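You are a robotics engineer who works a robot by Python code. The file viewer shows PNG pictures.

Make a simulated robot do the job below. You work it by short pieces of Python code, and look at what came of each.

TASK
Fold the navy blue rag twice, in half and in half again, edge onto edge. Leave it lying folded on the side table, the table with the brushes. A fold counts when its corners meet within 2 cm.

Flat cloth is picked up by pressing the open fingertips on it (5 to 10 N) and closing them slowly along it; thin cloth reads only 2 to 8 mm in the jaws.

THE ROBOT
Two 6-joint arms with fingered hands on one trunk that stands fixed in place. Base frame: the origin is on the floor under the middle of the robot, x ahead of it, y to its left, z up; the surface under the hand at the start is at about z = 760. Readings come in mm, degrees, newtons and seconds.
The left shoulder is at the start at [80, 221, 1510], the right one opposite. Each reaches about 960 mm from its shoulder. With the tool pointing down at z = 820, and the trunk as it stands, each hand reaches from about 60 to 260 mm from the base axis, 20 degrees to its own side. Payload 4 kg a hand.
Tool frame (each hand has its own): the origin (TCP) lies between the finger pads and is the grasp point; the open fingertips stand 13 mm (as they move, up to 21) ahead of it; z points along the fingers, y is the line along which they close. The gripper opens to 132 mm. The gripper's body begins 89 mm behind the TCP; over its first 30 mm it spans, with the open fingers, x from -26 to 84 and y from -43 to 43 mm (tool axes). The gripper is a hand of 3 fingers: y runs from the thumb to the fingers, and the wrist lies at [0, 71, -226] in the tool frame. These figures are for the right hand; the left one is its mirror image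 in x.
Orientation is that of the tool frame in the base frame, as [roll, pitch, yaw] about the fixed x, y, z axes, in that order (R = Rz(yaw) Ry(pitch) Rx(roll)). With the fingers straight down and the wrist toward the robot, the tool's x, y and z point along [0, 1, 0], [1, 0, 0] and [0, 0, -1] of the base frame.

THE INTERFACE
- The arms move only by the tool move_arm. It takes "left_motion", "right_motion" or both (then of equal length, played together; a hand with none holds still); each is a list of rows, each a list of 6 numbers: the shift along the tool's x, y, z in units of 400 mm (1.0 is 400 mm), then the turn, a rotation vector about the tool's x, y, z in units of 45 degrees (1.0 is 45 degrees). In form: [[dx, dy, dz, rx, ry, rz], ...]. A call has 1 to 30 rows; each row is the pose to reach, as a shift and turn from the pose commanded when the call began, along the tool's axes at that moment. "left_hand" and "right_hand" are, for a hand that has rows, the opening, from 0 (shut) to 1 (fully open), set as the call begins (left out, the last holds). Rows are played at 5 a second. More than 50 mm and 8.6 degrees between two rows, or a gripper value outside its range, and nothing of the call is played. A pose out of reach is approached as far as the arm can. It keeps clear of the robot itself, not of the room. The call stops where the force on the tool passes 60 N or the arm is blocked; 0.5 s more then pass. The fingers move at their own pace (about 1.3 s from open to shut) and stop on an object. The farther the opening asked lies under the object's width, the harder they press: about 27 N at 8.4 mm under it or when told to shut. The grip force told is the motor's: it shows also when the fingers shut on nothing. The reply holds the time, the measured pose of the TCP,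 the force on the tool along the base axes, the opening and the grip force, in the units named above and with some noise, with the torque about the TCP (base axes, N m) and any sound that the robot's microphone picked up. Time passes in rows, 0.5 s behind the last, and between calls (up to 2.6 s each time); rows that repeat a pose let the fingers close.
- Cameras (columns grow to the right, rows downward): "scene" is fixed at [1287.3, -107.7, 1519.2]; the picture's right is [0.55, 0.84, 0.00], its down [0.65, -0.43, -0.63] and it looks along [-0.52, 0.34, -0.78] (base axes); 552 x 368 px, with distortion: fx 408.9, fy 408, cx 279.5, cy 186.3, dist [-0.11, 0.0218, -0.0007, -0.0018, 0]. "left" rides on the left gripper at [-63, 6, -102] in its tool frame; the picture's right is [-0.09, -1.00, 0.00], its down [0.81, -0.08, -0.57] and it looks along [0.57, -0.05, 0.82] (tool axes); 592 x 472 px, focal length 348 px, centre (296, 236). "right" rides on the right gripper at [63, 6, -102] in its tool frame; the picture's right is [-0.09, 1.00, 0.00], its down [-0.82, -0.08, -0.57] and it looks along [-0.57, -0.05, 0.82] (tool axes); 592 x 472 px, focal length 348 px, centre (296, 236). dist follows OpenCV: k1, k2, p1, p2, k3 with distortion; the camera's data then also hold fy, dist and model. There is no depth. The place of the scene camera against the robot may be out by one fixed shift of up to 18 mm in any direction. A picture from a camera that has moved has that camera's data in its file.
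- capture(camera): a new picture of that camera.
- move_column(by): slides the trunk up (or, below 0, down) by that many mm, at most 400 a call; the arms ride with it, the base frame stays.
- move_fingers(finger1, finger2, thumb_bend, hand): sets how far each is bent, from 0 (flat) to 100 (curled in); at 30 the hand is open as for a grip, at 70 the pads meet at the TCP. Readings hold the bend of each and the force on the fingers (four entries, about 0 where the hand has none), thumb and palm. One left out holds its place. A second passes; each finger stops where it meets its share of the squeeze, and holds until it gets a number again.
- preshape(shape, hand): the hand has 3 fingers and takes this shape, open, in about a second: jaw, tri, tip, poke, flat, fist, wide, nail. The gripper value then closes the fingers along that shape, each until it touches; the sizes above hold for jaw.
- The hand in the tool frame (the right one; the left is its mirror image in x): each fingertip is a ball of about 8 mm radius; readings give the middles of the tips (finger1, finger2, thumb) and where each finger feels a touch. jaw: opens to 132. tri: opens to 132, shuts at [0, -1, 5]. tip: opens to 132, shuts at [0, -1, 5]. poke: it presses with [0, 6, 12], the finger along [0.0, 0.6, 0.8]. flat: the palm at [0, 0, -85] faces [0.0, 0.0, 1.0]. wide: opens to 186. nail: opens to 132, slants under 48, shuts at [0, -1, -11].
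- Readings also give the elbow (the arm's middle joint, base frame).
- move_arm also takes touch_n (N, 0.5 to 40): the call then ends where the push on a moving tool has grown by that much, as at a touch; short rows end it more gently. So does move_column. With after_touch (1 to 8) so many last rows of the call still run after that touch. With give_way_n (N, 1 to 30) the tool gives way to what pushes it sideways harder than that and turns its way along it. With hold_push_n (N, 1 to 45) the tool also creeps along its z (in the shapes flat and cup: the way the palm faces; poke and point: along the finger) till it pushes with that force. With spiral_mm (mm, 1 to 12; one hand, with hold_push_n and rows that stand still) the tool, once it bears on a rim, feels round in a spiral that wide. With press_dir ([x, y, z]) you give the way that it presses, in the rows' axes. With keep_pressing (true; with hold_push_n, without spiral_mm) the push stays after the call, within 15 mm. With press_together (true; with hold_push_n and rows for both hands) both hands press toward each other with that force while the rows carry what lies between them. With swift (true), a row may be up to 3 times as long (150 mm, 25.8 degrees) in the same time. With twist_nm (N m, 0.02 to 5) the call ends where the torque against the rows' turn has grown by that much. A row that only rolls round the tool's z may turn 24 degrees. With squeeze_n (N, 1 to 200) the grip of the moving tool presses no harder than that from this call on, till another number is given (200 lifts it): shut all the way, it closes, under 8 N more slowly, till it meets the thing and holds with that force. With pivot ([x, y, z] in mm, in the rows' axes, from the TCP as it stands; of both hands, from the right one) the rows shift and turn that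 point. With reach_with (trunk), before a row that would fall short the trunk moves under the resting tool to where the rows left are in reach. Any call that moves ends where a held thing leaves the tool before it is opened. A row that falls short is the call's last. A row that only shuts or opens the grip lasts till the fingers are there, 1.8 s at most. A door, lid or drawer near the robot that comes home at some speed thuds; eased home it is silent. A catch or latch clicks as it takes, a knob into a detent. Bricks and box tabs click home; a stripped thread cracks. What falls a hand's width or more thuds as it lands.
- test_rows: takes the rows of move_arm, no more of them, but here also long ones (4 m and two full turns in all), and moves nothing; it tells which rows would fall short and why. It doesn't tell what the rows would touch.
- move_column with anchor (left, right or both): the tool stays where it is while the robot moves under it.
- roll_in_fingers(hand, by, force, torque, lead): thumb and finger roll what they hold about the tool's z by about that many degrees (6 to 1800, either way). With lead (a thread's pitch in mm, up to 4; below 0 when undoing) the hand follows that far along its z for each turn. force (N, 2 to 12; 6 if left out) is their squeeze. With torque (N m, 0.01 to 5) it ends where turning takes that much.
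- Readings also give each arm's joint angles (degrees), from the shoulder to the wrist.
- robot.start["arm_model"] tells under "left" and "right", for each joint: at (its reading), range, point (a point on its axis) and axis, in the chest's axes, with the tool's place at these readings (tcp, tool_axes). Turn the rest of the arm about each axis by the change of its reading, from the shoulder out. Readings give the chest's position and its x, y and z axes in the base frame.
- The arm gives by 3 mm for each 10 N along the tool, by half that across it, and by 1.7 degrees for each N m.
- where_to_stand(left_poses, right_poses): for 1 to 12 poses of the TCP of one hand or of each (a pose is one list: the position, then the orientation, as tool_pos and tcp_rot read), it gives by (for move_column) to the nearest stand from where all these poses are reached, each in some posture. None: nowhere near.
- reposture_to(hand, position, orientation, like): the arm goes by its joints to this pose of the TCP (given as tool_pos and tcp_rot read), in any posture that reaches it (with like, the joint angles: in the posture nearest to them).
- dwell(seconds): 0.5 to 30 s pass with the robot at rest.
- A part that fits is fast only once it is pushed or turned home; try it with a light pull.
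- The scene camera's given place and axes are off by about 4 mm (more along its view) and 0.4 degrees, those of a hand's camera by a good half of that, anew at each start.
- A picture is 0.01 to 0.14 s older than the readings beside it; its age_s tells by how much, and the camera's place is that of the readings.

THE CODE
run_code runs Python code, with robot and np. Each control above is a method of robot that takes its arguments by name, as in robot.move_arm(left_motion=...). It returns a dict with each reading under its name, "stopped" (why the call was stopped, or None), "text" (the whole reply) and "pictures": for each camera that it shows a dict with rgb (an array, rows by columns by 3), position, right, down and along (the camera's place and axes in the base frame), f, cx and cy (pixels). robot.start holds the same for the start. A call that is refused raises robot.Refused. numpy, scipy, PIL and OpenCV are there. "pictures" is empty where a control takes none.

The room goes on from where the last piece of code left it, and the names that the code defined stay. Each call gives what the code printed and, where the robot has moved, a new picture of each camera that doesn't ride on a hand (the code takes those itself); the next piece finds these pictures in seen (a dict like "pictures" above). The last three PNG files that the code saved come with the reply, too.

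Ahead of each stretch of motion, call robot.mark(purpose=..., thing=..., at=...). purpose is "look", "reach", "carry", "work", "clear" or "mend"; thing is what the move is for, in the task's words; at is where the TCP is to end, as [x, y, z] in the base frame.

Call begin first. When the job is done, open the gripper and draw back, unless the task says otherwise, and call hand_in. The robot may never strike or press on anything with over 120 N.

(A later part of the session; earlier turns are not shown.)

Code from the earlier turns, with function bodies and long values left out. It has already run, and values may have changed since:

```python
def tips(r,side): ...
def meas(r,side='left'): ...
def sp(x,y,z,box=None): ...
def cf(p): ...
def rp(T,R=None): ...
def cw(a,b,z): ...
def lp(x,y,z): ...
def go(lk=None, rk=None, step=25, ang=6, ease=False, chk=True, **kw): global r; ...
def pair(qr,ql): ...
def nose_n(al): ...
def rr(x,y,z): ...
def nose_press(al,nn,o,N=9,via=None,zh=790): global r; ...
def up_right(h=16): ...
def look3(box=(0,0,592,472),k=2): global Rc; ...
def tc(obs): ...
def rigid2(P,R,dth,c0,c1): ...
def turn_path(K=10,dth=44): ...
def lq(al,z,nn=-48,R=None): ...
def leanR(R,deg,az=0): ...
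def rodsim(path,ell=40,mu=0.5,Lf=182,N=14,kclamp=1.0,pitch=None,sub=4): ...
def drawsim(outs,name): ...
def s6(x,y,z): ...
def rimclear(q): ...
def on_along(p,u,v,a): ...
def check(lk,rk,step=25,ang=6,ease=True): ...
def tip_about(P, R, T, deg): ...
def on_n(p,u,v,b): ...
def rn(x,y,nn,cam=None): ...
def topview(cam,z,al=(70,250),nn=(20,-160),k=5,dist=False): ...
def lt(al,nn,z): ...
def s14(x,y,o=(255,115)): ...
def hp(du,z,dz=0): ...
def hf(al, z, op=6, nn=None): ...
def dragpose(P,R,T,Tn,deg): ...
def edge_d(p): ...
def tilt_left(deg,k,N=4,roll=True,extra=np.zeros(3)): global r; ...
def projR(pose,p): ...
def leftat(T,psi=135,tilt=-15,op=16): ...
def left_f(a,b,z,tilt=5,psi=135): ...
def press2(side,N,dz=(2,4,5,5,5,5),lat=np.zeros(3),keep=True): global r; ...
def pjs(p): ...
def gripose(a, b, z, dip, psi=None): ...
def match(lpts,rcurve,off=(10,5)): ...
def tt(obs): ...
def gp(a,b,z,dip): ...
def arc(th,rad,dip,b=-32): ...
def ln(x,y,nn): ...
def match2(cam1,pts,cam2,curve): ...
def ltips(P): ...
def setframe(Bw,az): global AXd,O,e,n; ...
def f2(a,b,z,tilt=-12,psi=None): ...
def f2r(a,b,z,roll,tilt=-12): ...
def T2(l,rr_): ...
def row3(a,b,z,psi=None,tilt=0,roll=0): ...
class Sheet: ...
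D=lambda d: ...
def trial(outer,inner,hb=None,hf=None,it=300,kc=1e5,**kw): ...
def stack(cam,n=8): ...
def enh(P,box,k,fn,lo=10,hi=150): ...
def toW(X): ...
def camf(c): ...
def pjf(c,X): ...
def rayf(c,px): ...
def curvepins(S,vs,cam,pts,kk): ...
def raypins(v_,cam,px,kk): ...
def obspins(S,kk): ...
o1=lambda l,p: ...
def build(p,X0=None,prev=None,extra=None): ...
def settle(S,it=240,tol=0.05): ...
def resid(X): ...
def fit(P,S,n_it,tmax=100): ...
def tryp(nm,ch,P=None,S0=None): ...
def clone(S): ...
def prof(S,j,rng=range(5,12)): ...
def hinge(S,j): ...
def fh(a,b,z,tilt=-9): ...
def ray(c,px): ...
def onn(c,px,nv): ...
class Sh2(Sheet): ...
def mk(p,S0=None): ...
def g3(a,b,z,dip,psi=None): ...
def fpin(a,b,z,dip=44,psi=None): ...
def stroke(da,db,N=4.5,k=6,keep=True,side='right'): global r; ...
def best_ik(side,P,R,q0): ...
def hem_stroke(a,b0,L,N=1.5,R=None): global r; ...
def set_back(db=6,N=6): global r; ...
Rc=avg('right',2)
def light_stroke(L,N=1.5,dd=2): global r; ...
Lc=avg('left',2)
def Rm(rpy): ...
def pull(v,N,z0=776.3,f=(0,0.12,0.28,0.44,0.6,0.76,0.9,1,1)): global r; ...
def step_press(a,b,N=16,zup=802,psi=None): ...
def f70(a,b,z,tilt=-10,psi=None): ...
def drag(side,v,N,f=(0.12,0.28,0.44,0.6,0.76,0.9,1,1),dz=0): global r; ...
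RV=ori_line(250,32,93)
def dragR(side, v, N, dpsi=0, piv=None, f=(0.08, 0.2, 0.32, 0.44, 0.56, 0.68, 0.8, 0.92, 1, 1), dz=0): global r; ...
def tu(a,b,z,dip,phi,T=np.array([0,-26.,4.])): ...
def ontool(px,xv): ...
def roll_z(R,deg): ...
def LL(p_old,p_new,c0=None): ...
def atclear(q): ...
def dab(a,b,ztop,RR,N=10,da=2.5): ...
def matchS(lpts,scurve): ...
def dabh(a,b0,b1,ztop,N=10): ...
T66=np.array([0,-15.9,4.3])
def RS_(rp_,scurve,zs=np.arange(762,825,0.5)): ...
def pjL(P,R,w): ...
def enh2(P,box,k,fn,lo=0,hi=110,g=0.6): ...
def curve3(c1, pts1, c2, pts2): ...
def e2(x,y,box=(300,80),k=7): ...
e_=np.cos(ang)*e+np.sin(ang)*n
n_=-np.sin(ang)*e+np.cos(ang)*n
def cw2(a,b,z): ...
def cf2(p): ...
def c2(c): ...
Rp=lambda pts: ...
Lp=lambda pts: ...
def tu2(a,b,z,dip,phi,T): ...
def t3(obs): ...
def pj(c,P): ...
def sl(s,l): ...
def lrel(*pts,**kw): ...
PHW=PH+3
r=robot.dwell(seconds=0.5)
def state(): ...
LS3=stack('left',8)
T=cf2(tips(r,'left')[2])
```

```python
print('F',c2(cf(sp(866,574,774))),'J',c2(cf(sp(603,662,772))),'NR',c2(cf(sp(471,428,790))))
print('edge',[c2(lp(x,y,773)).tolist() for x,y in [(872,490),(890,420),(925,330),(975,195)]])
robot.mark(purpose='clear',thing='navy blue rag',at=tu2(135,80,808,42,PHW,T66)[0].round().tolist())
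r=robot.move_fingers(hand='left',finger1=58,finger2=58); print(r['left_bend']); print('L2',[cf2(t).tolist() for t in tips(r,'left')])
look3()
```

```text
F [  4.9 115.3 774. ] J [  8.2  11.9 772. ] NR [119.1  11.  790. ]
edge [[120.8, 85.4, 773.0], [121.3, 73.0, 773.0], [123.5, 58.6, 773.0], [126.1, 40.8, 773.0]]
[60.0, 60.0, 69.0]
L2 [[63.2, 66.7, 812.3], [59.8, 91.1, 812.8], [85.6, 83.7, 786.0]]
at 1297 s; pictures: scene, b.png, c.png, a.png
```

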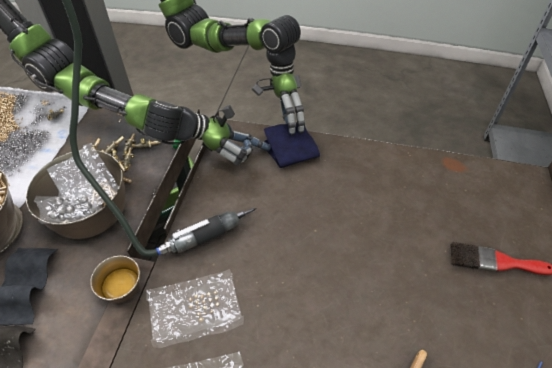

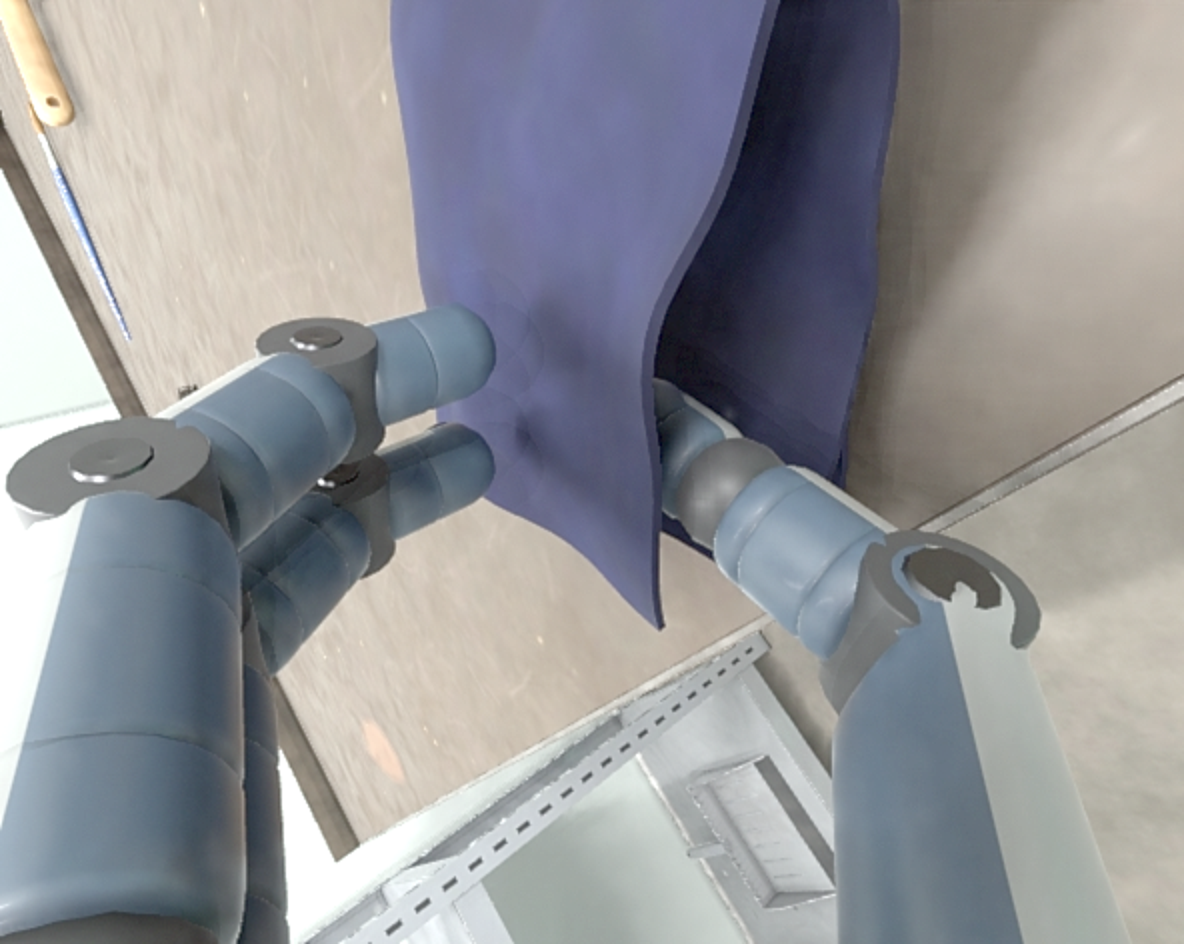

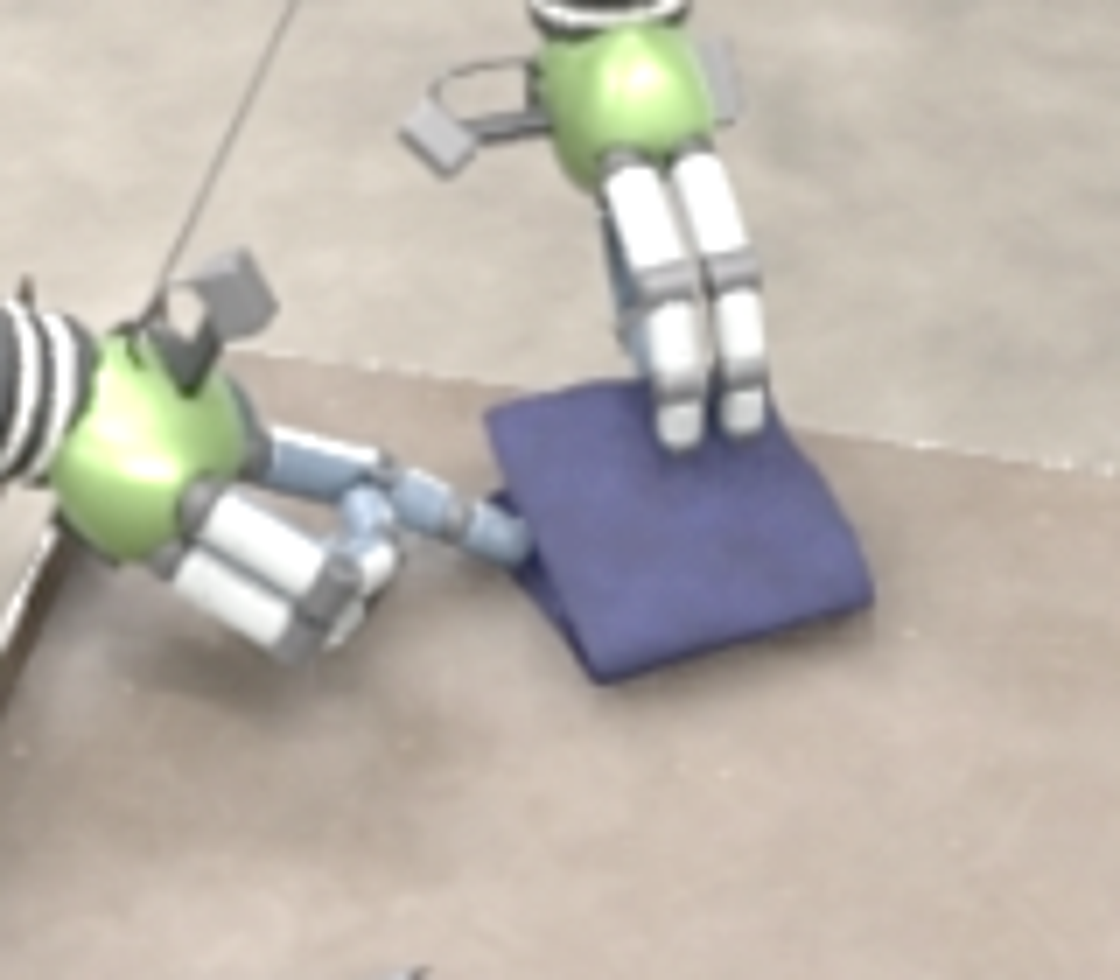

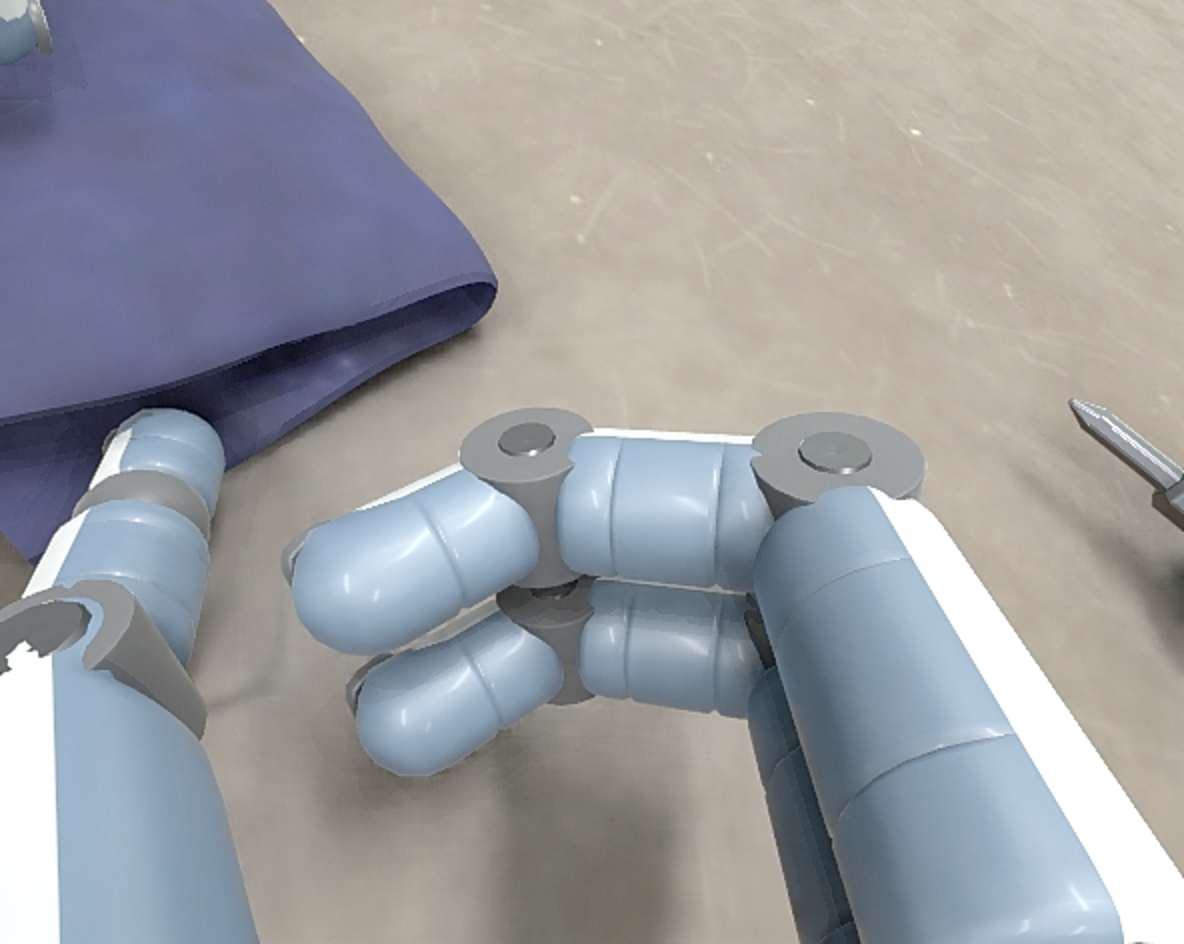

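```python
lrel((92,72,784),(97,56,784),step=7)
look3()
```

```text
t 1298.9 None L [[79.3, -81.3, 814.8], [80.9, -57.0, 815.0], [107.1, -69.6, 785.8]] [-0.7, -0.5, 0.0] R thumb [76.5, -118.2, 771.9] [0.6, -1.4, 5.7]
L2 [[73.7, 39.9, 814.8], [70.1, 64.0, 815.0], [98.4, 57.1, 785.8]]
at 1299 s; pictures: scene, b.png, c.png, a.png
```

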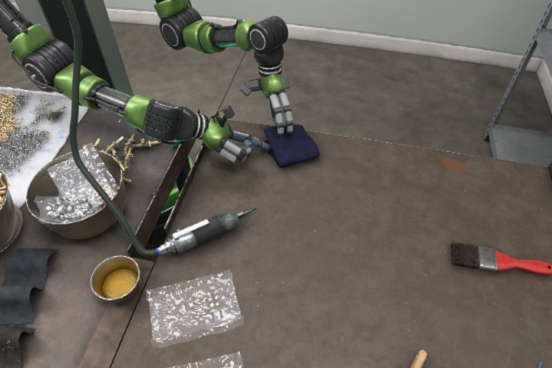

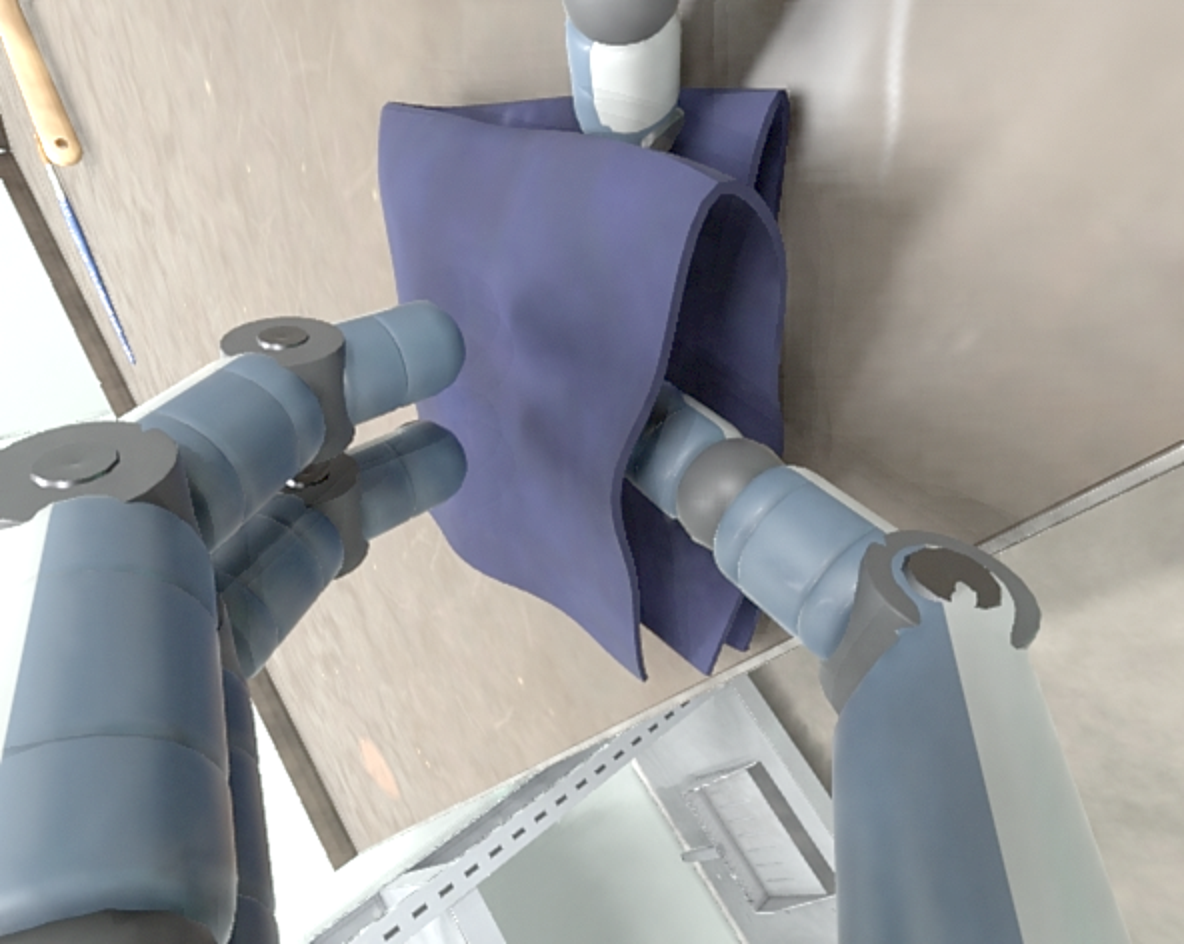

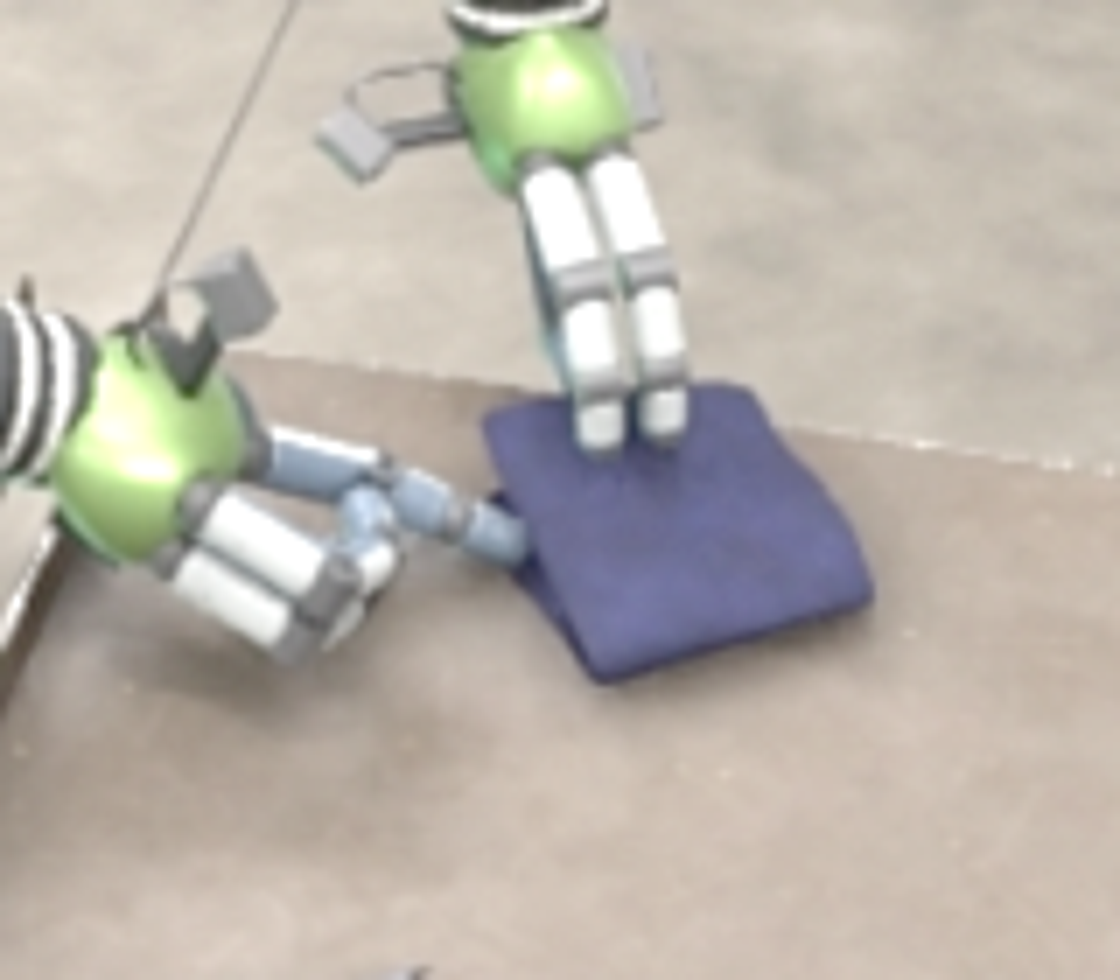

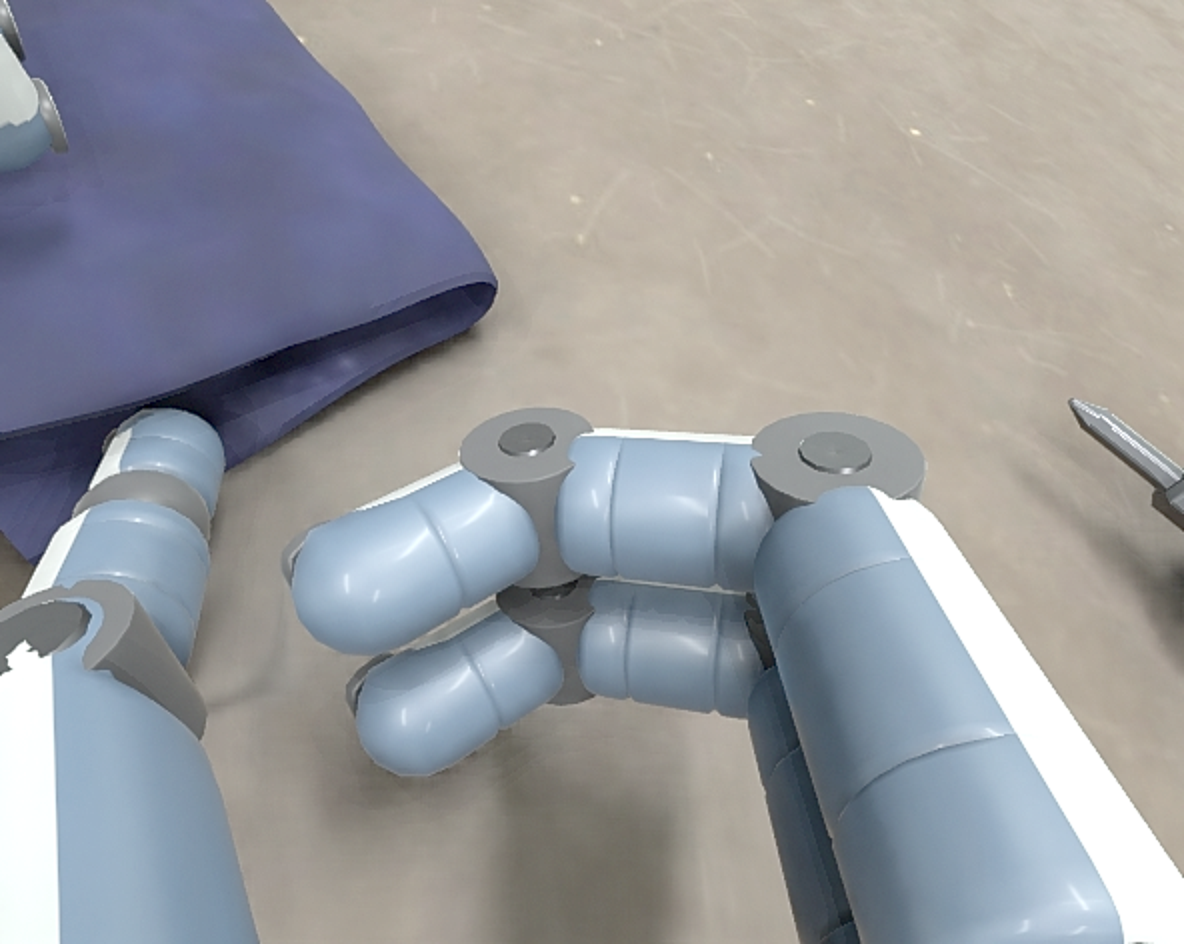

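```python
print('C',[c2(lp(644,680,z)).tolist() for z in (778,781,784,787)])
print('D',[c2(lp(709,674,z)).tolist() for z in (777,779)])
print('A',[c2(lp(747,650,z)).tolist() for z in (771,773)],edge_d(cw(*lp(747,650,772))))
print('NR',sl((483,417),(728,183)),'NL',t3([(Lc,(785,91)),(Rc,(27+9,562+3))]))
print('F',c2(cf(sp(874,598,774))),'J',c2(cf(sp(604,683,772))))
SS=stack('scene',16); enh2(SS,(255,110,335,175),14,'a.png',hi=140,g=0.8)
```

```text
C [[90.8, 126.5, 778.0], [93.6, 122.5, 781.0], [96.3, 118.4, 784.0], [99.1, 114.3, 787.0]]
D [[108.7, 112.4, 777.0], [110.2, 109.9, 779.0]]
A [[113.5, 106.1, 771.0], [114.8, 103.9, 773.0]] 7.390123678386181
NR ([117.6, 13.9, 795.1], 1.4) NL ([105.8, 2.7, 767.1], [0.0, 0.0])
F [ -6.7 112.  774. ] J [ -0.9   8.  772. ]
at 1299 s; pictures: a.png
```

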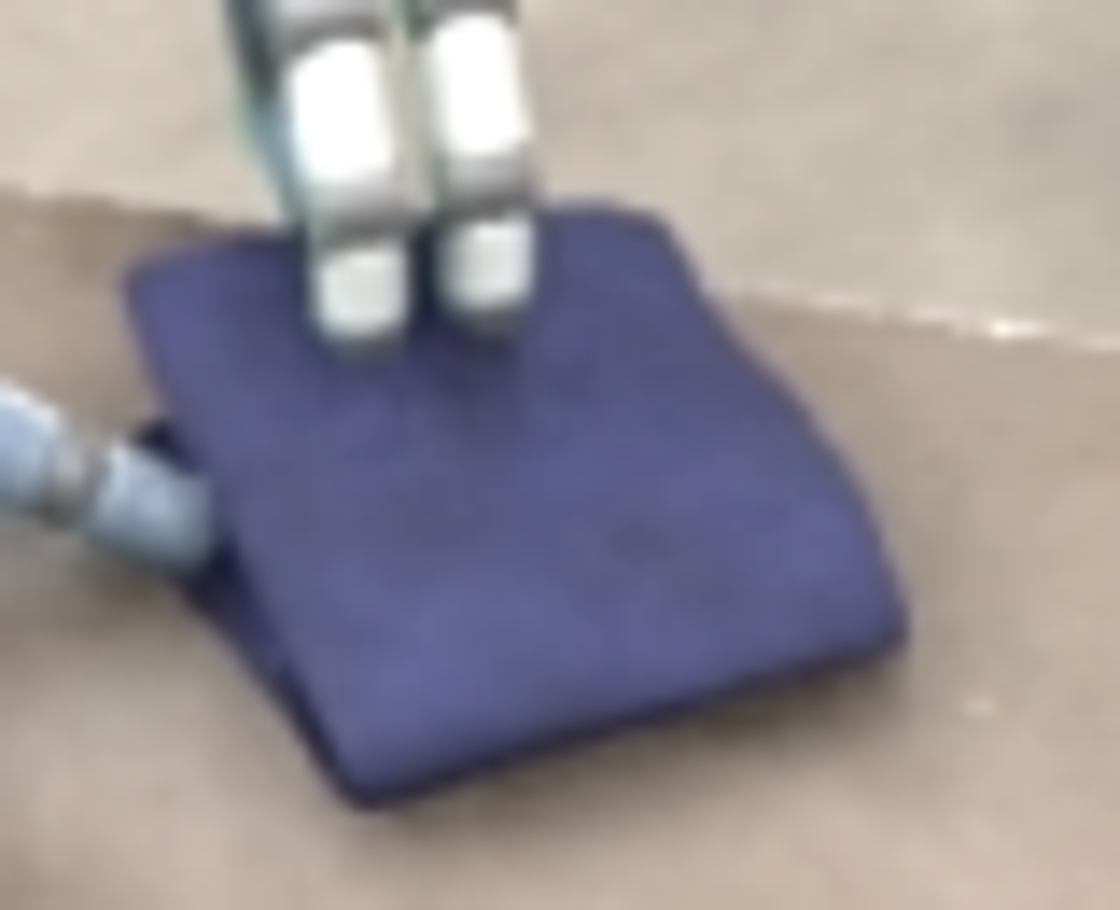

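```python
print('C',sl((755,392),(644,680)))
robot.mark(purpose='work',thing='navy blue rag',at=tu2(96,21,789,42,PHW,T66)[0].round().tolist())
lrel((97,40,787),(96,28,789),(96,21,789),step=5)
look3()
```

```text
C ([97.0, 117.5, 784.8], 0.1)
t 1301.0 None L [[68.1, -117.5, 816.8], [69.7, -93.2, 817.0], [95.9, -105.8, 787.8]] [-0.7, 0.5, 0.3] R thumb [76.5, -118.3, 771.9] [-0.5, -0.7, 6.4]
L2 [[70.2, 2.1, 816.8], [66.7, 26.3, 817.0], [94.9, 19.3, 787.8]]
at 1301 s; pictures: scene, b.png, c.png, a.png
```

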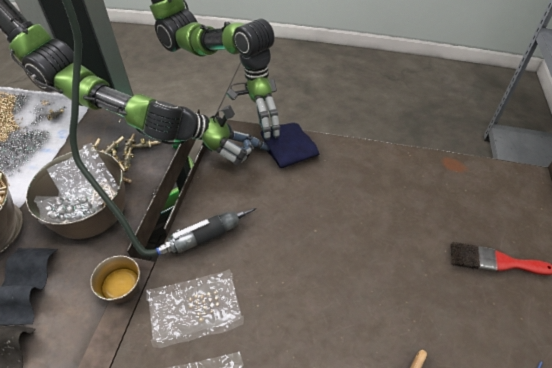

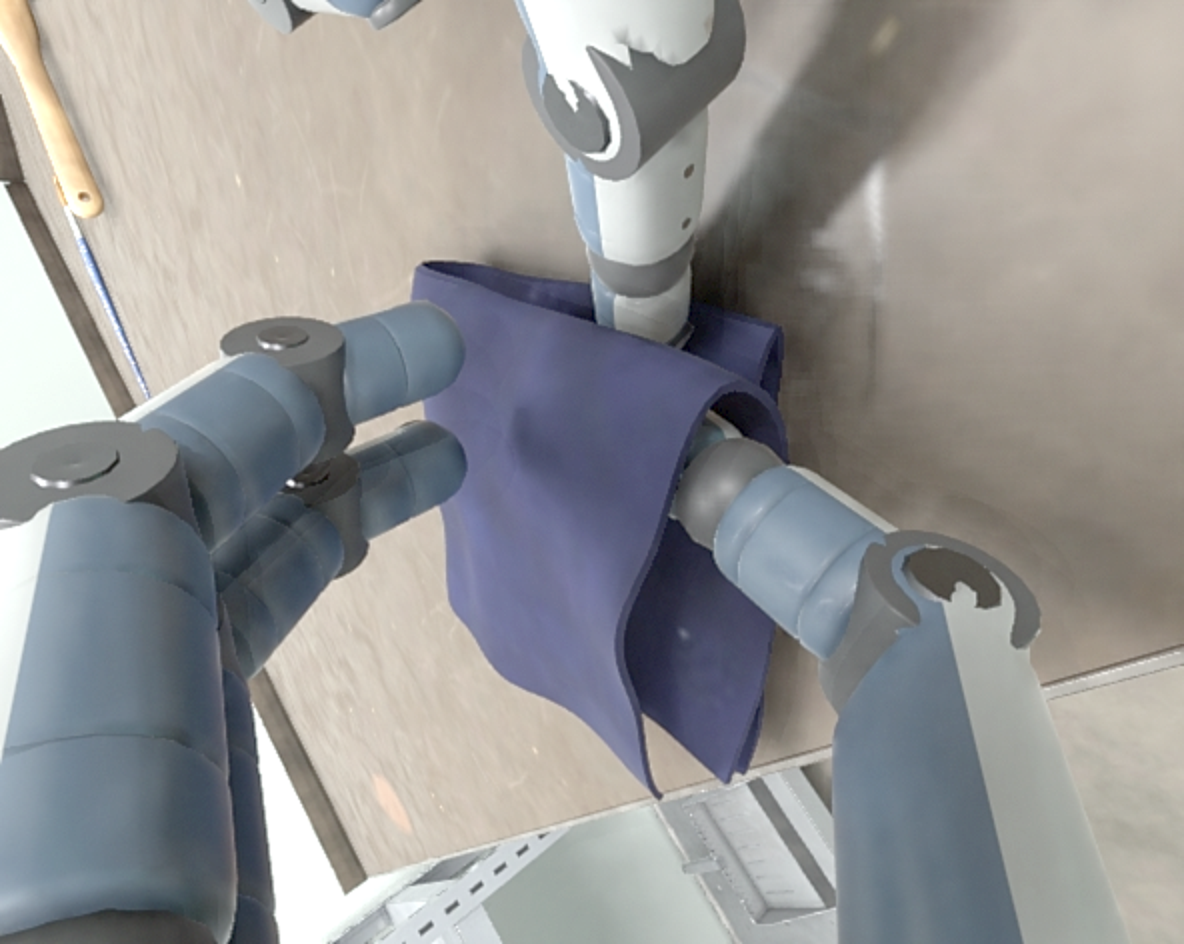

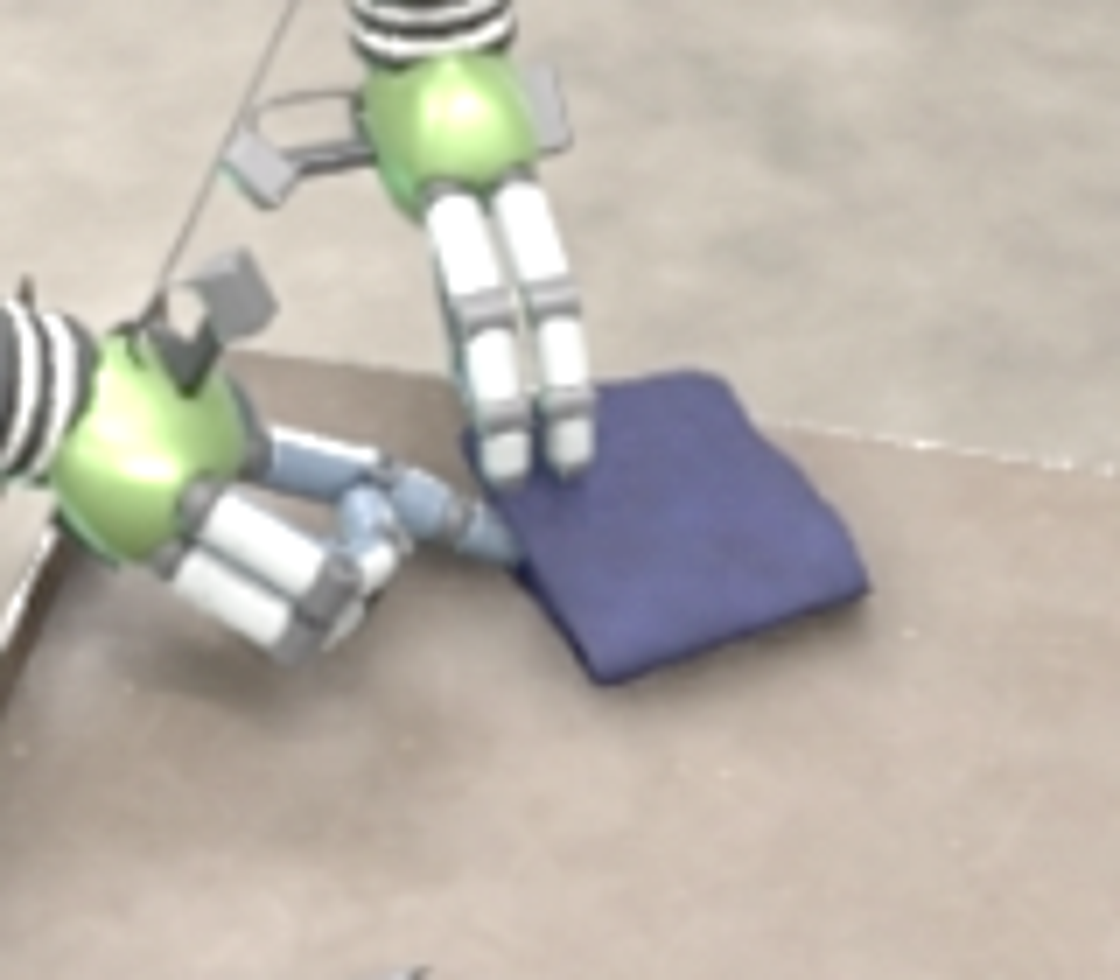

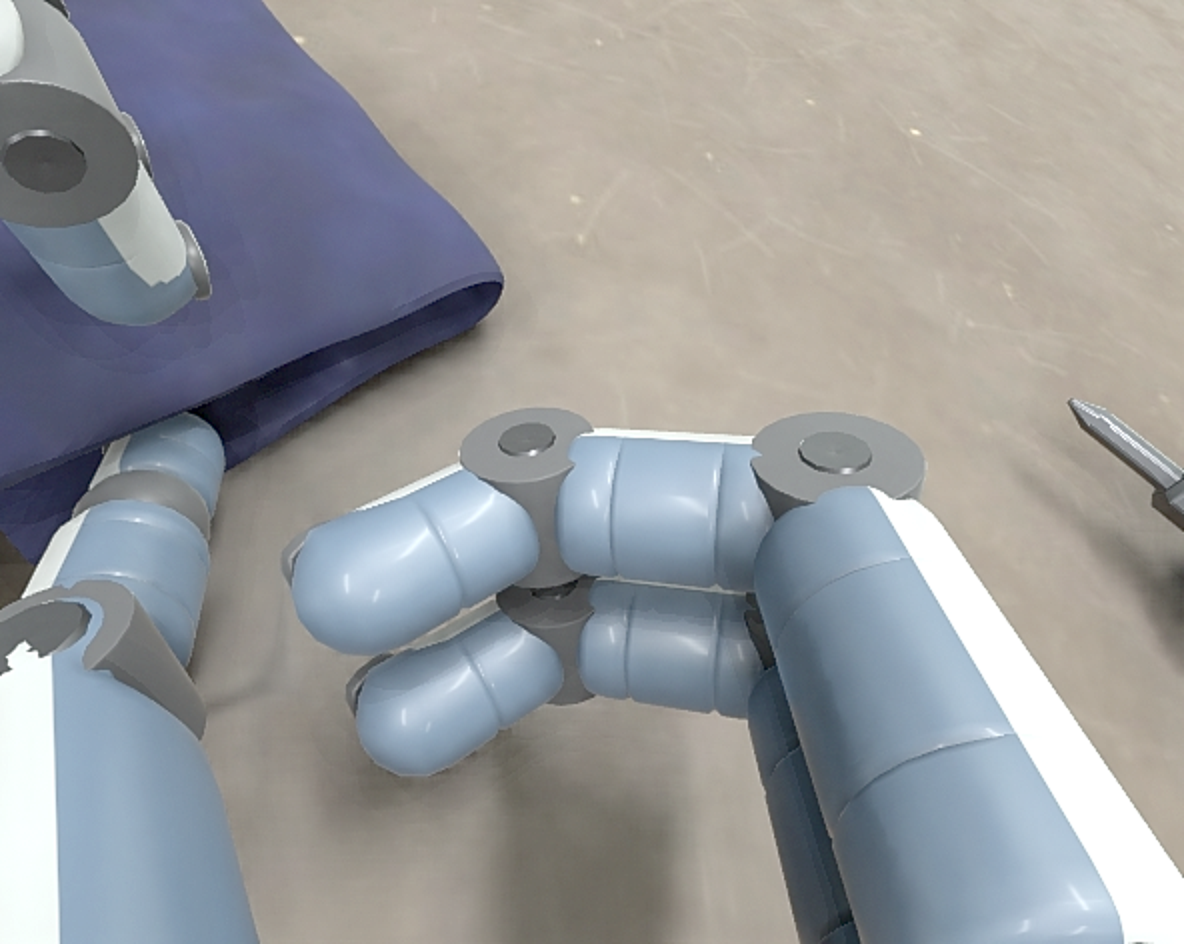

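```python
print('D',[c2(lp(728,783,z)).tolist() for z in (777,779)],'A',[c2(lp(744,773,z)).tolist() for z in (771,773)])
robot.mark(purpose='clear',thing='navy blue rag',at=tu2(138,62,808,42,PHW,T66)[0].round().tolist())
lrel((100,25,786),(114,29,786),(130,34,789),(140,50,800),(136,62,810),step=9)
look3()
```

```text
D [[113.2, 107.0, 777.0], [114.6, 104.0, 779.0]] A [[113.5, 108.5, 771.0], [114.6, 105.6, 773.0]]
t 1303.5 None L [[118.5, -85.1, 838.9], [120.0, -60.7, 839.0], [146.3, -73.4, 809.9]] [0.1, 0.1, -0.1] R thumb [76.5, -118.2, 771.9] [-0.6, -0.5, 6.1]
L2 [[112.7, 44.3, 838.9], [109.2, 68.5, 839.0], [137.5, 61.5, 809.9]]
at 1303 s; pictures: scene, b.png, c.png, a.png
```

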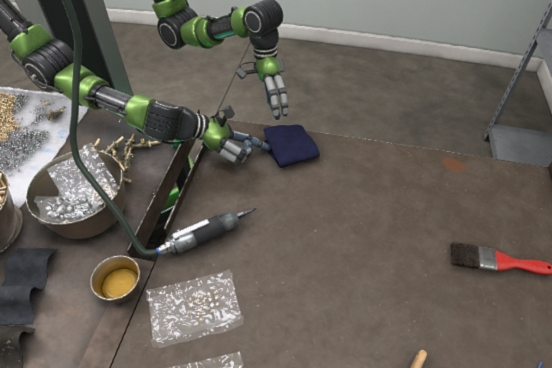

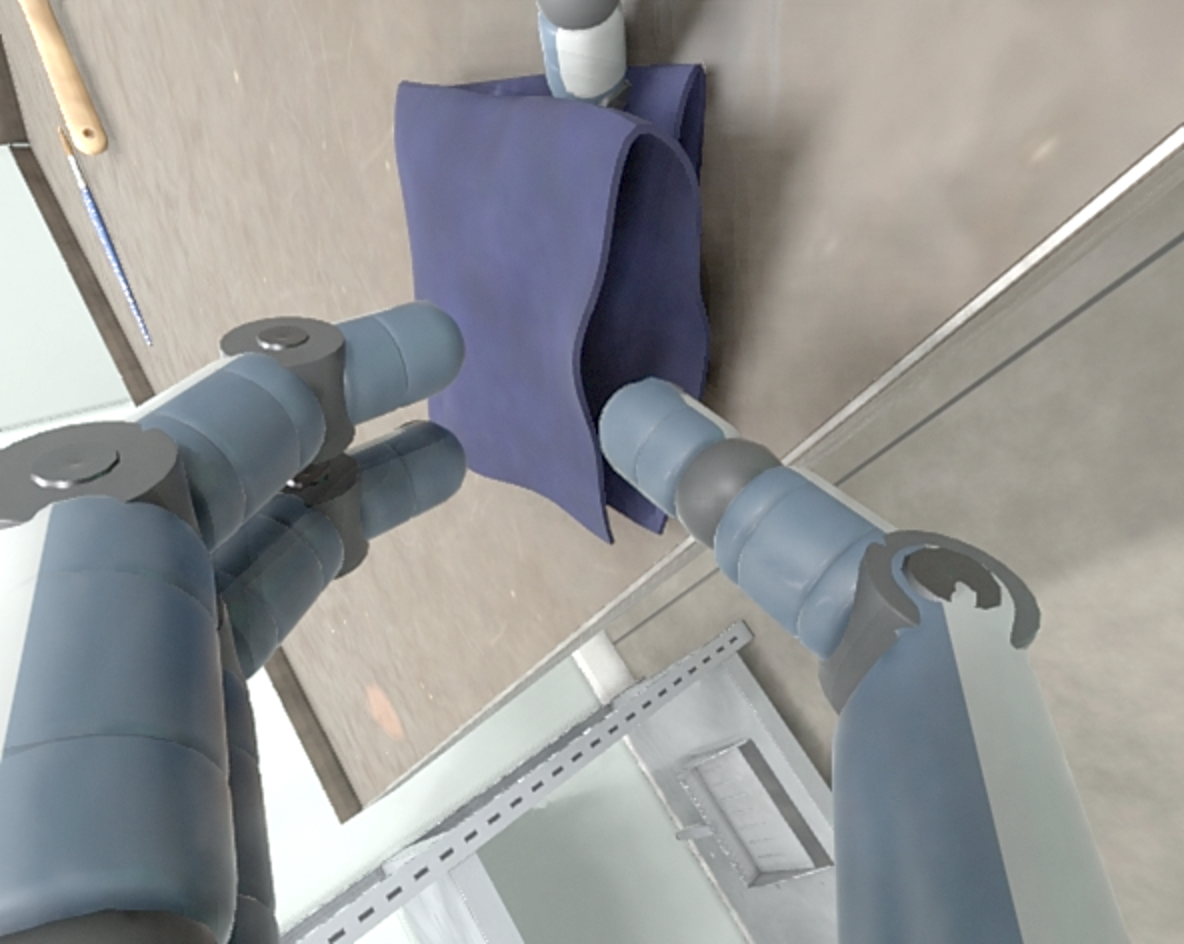

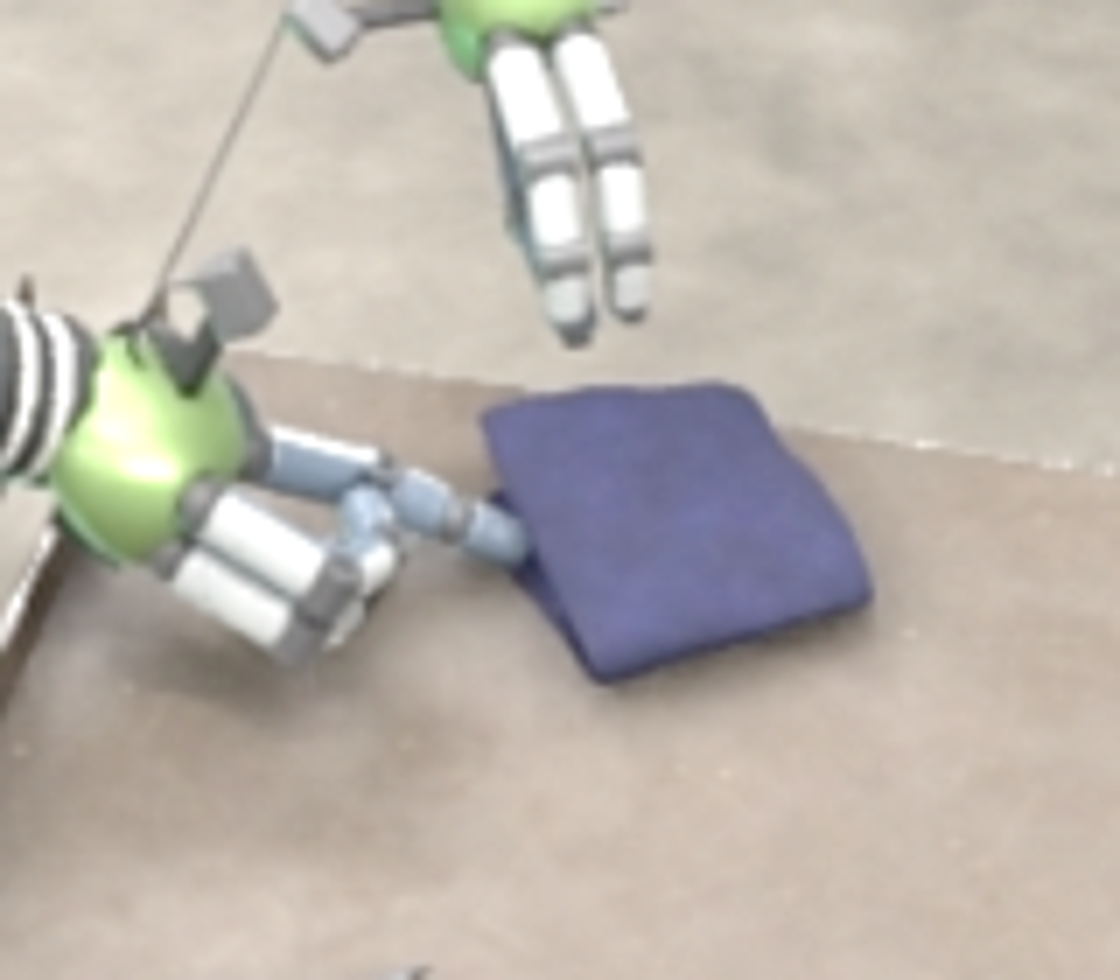

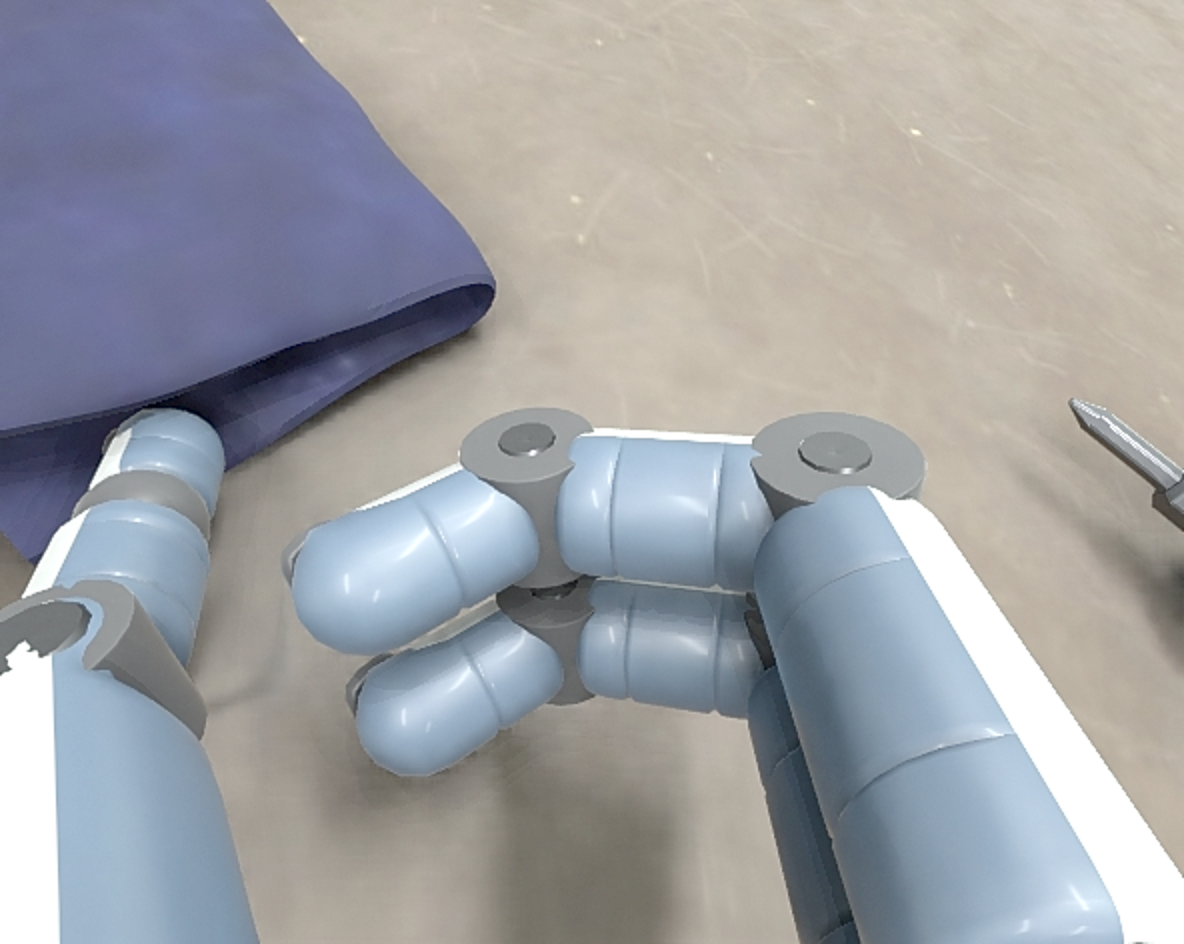

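```python
T0=tips(r,'right')[2]
tgt=rp(cw2(112,-40,830),RV)
robot.mark(purpose='clear',thing='navy blue rag',at=tgt[0].round().tolist())
go(None,[rp(T0+np.array([0,0,9.])-1*n_,RV),rp(T0+np.array([0,0,12.])-10*n_,RV),rp(T0+np.array([0,0,20.])-26*n_+3*e_,RV),rp(cw2(98,-36,815),RV),tgt],step=9,chk=False)
look3(); L_a=stack('left',8)
```

```text
t 1306.1 None L [[117.7, -83.8, 840.3], [119.3, -59.5, 840.4], [145.5, -72.2, 811.3]] [-0.3, 0.1, -0.4] R thumb [100.1, -167.3, 825.4] [1.0, 0.2, -0.9]
at 1306 s; pictures: scene, b.png, c.png, a.png
```

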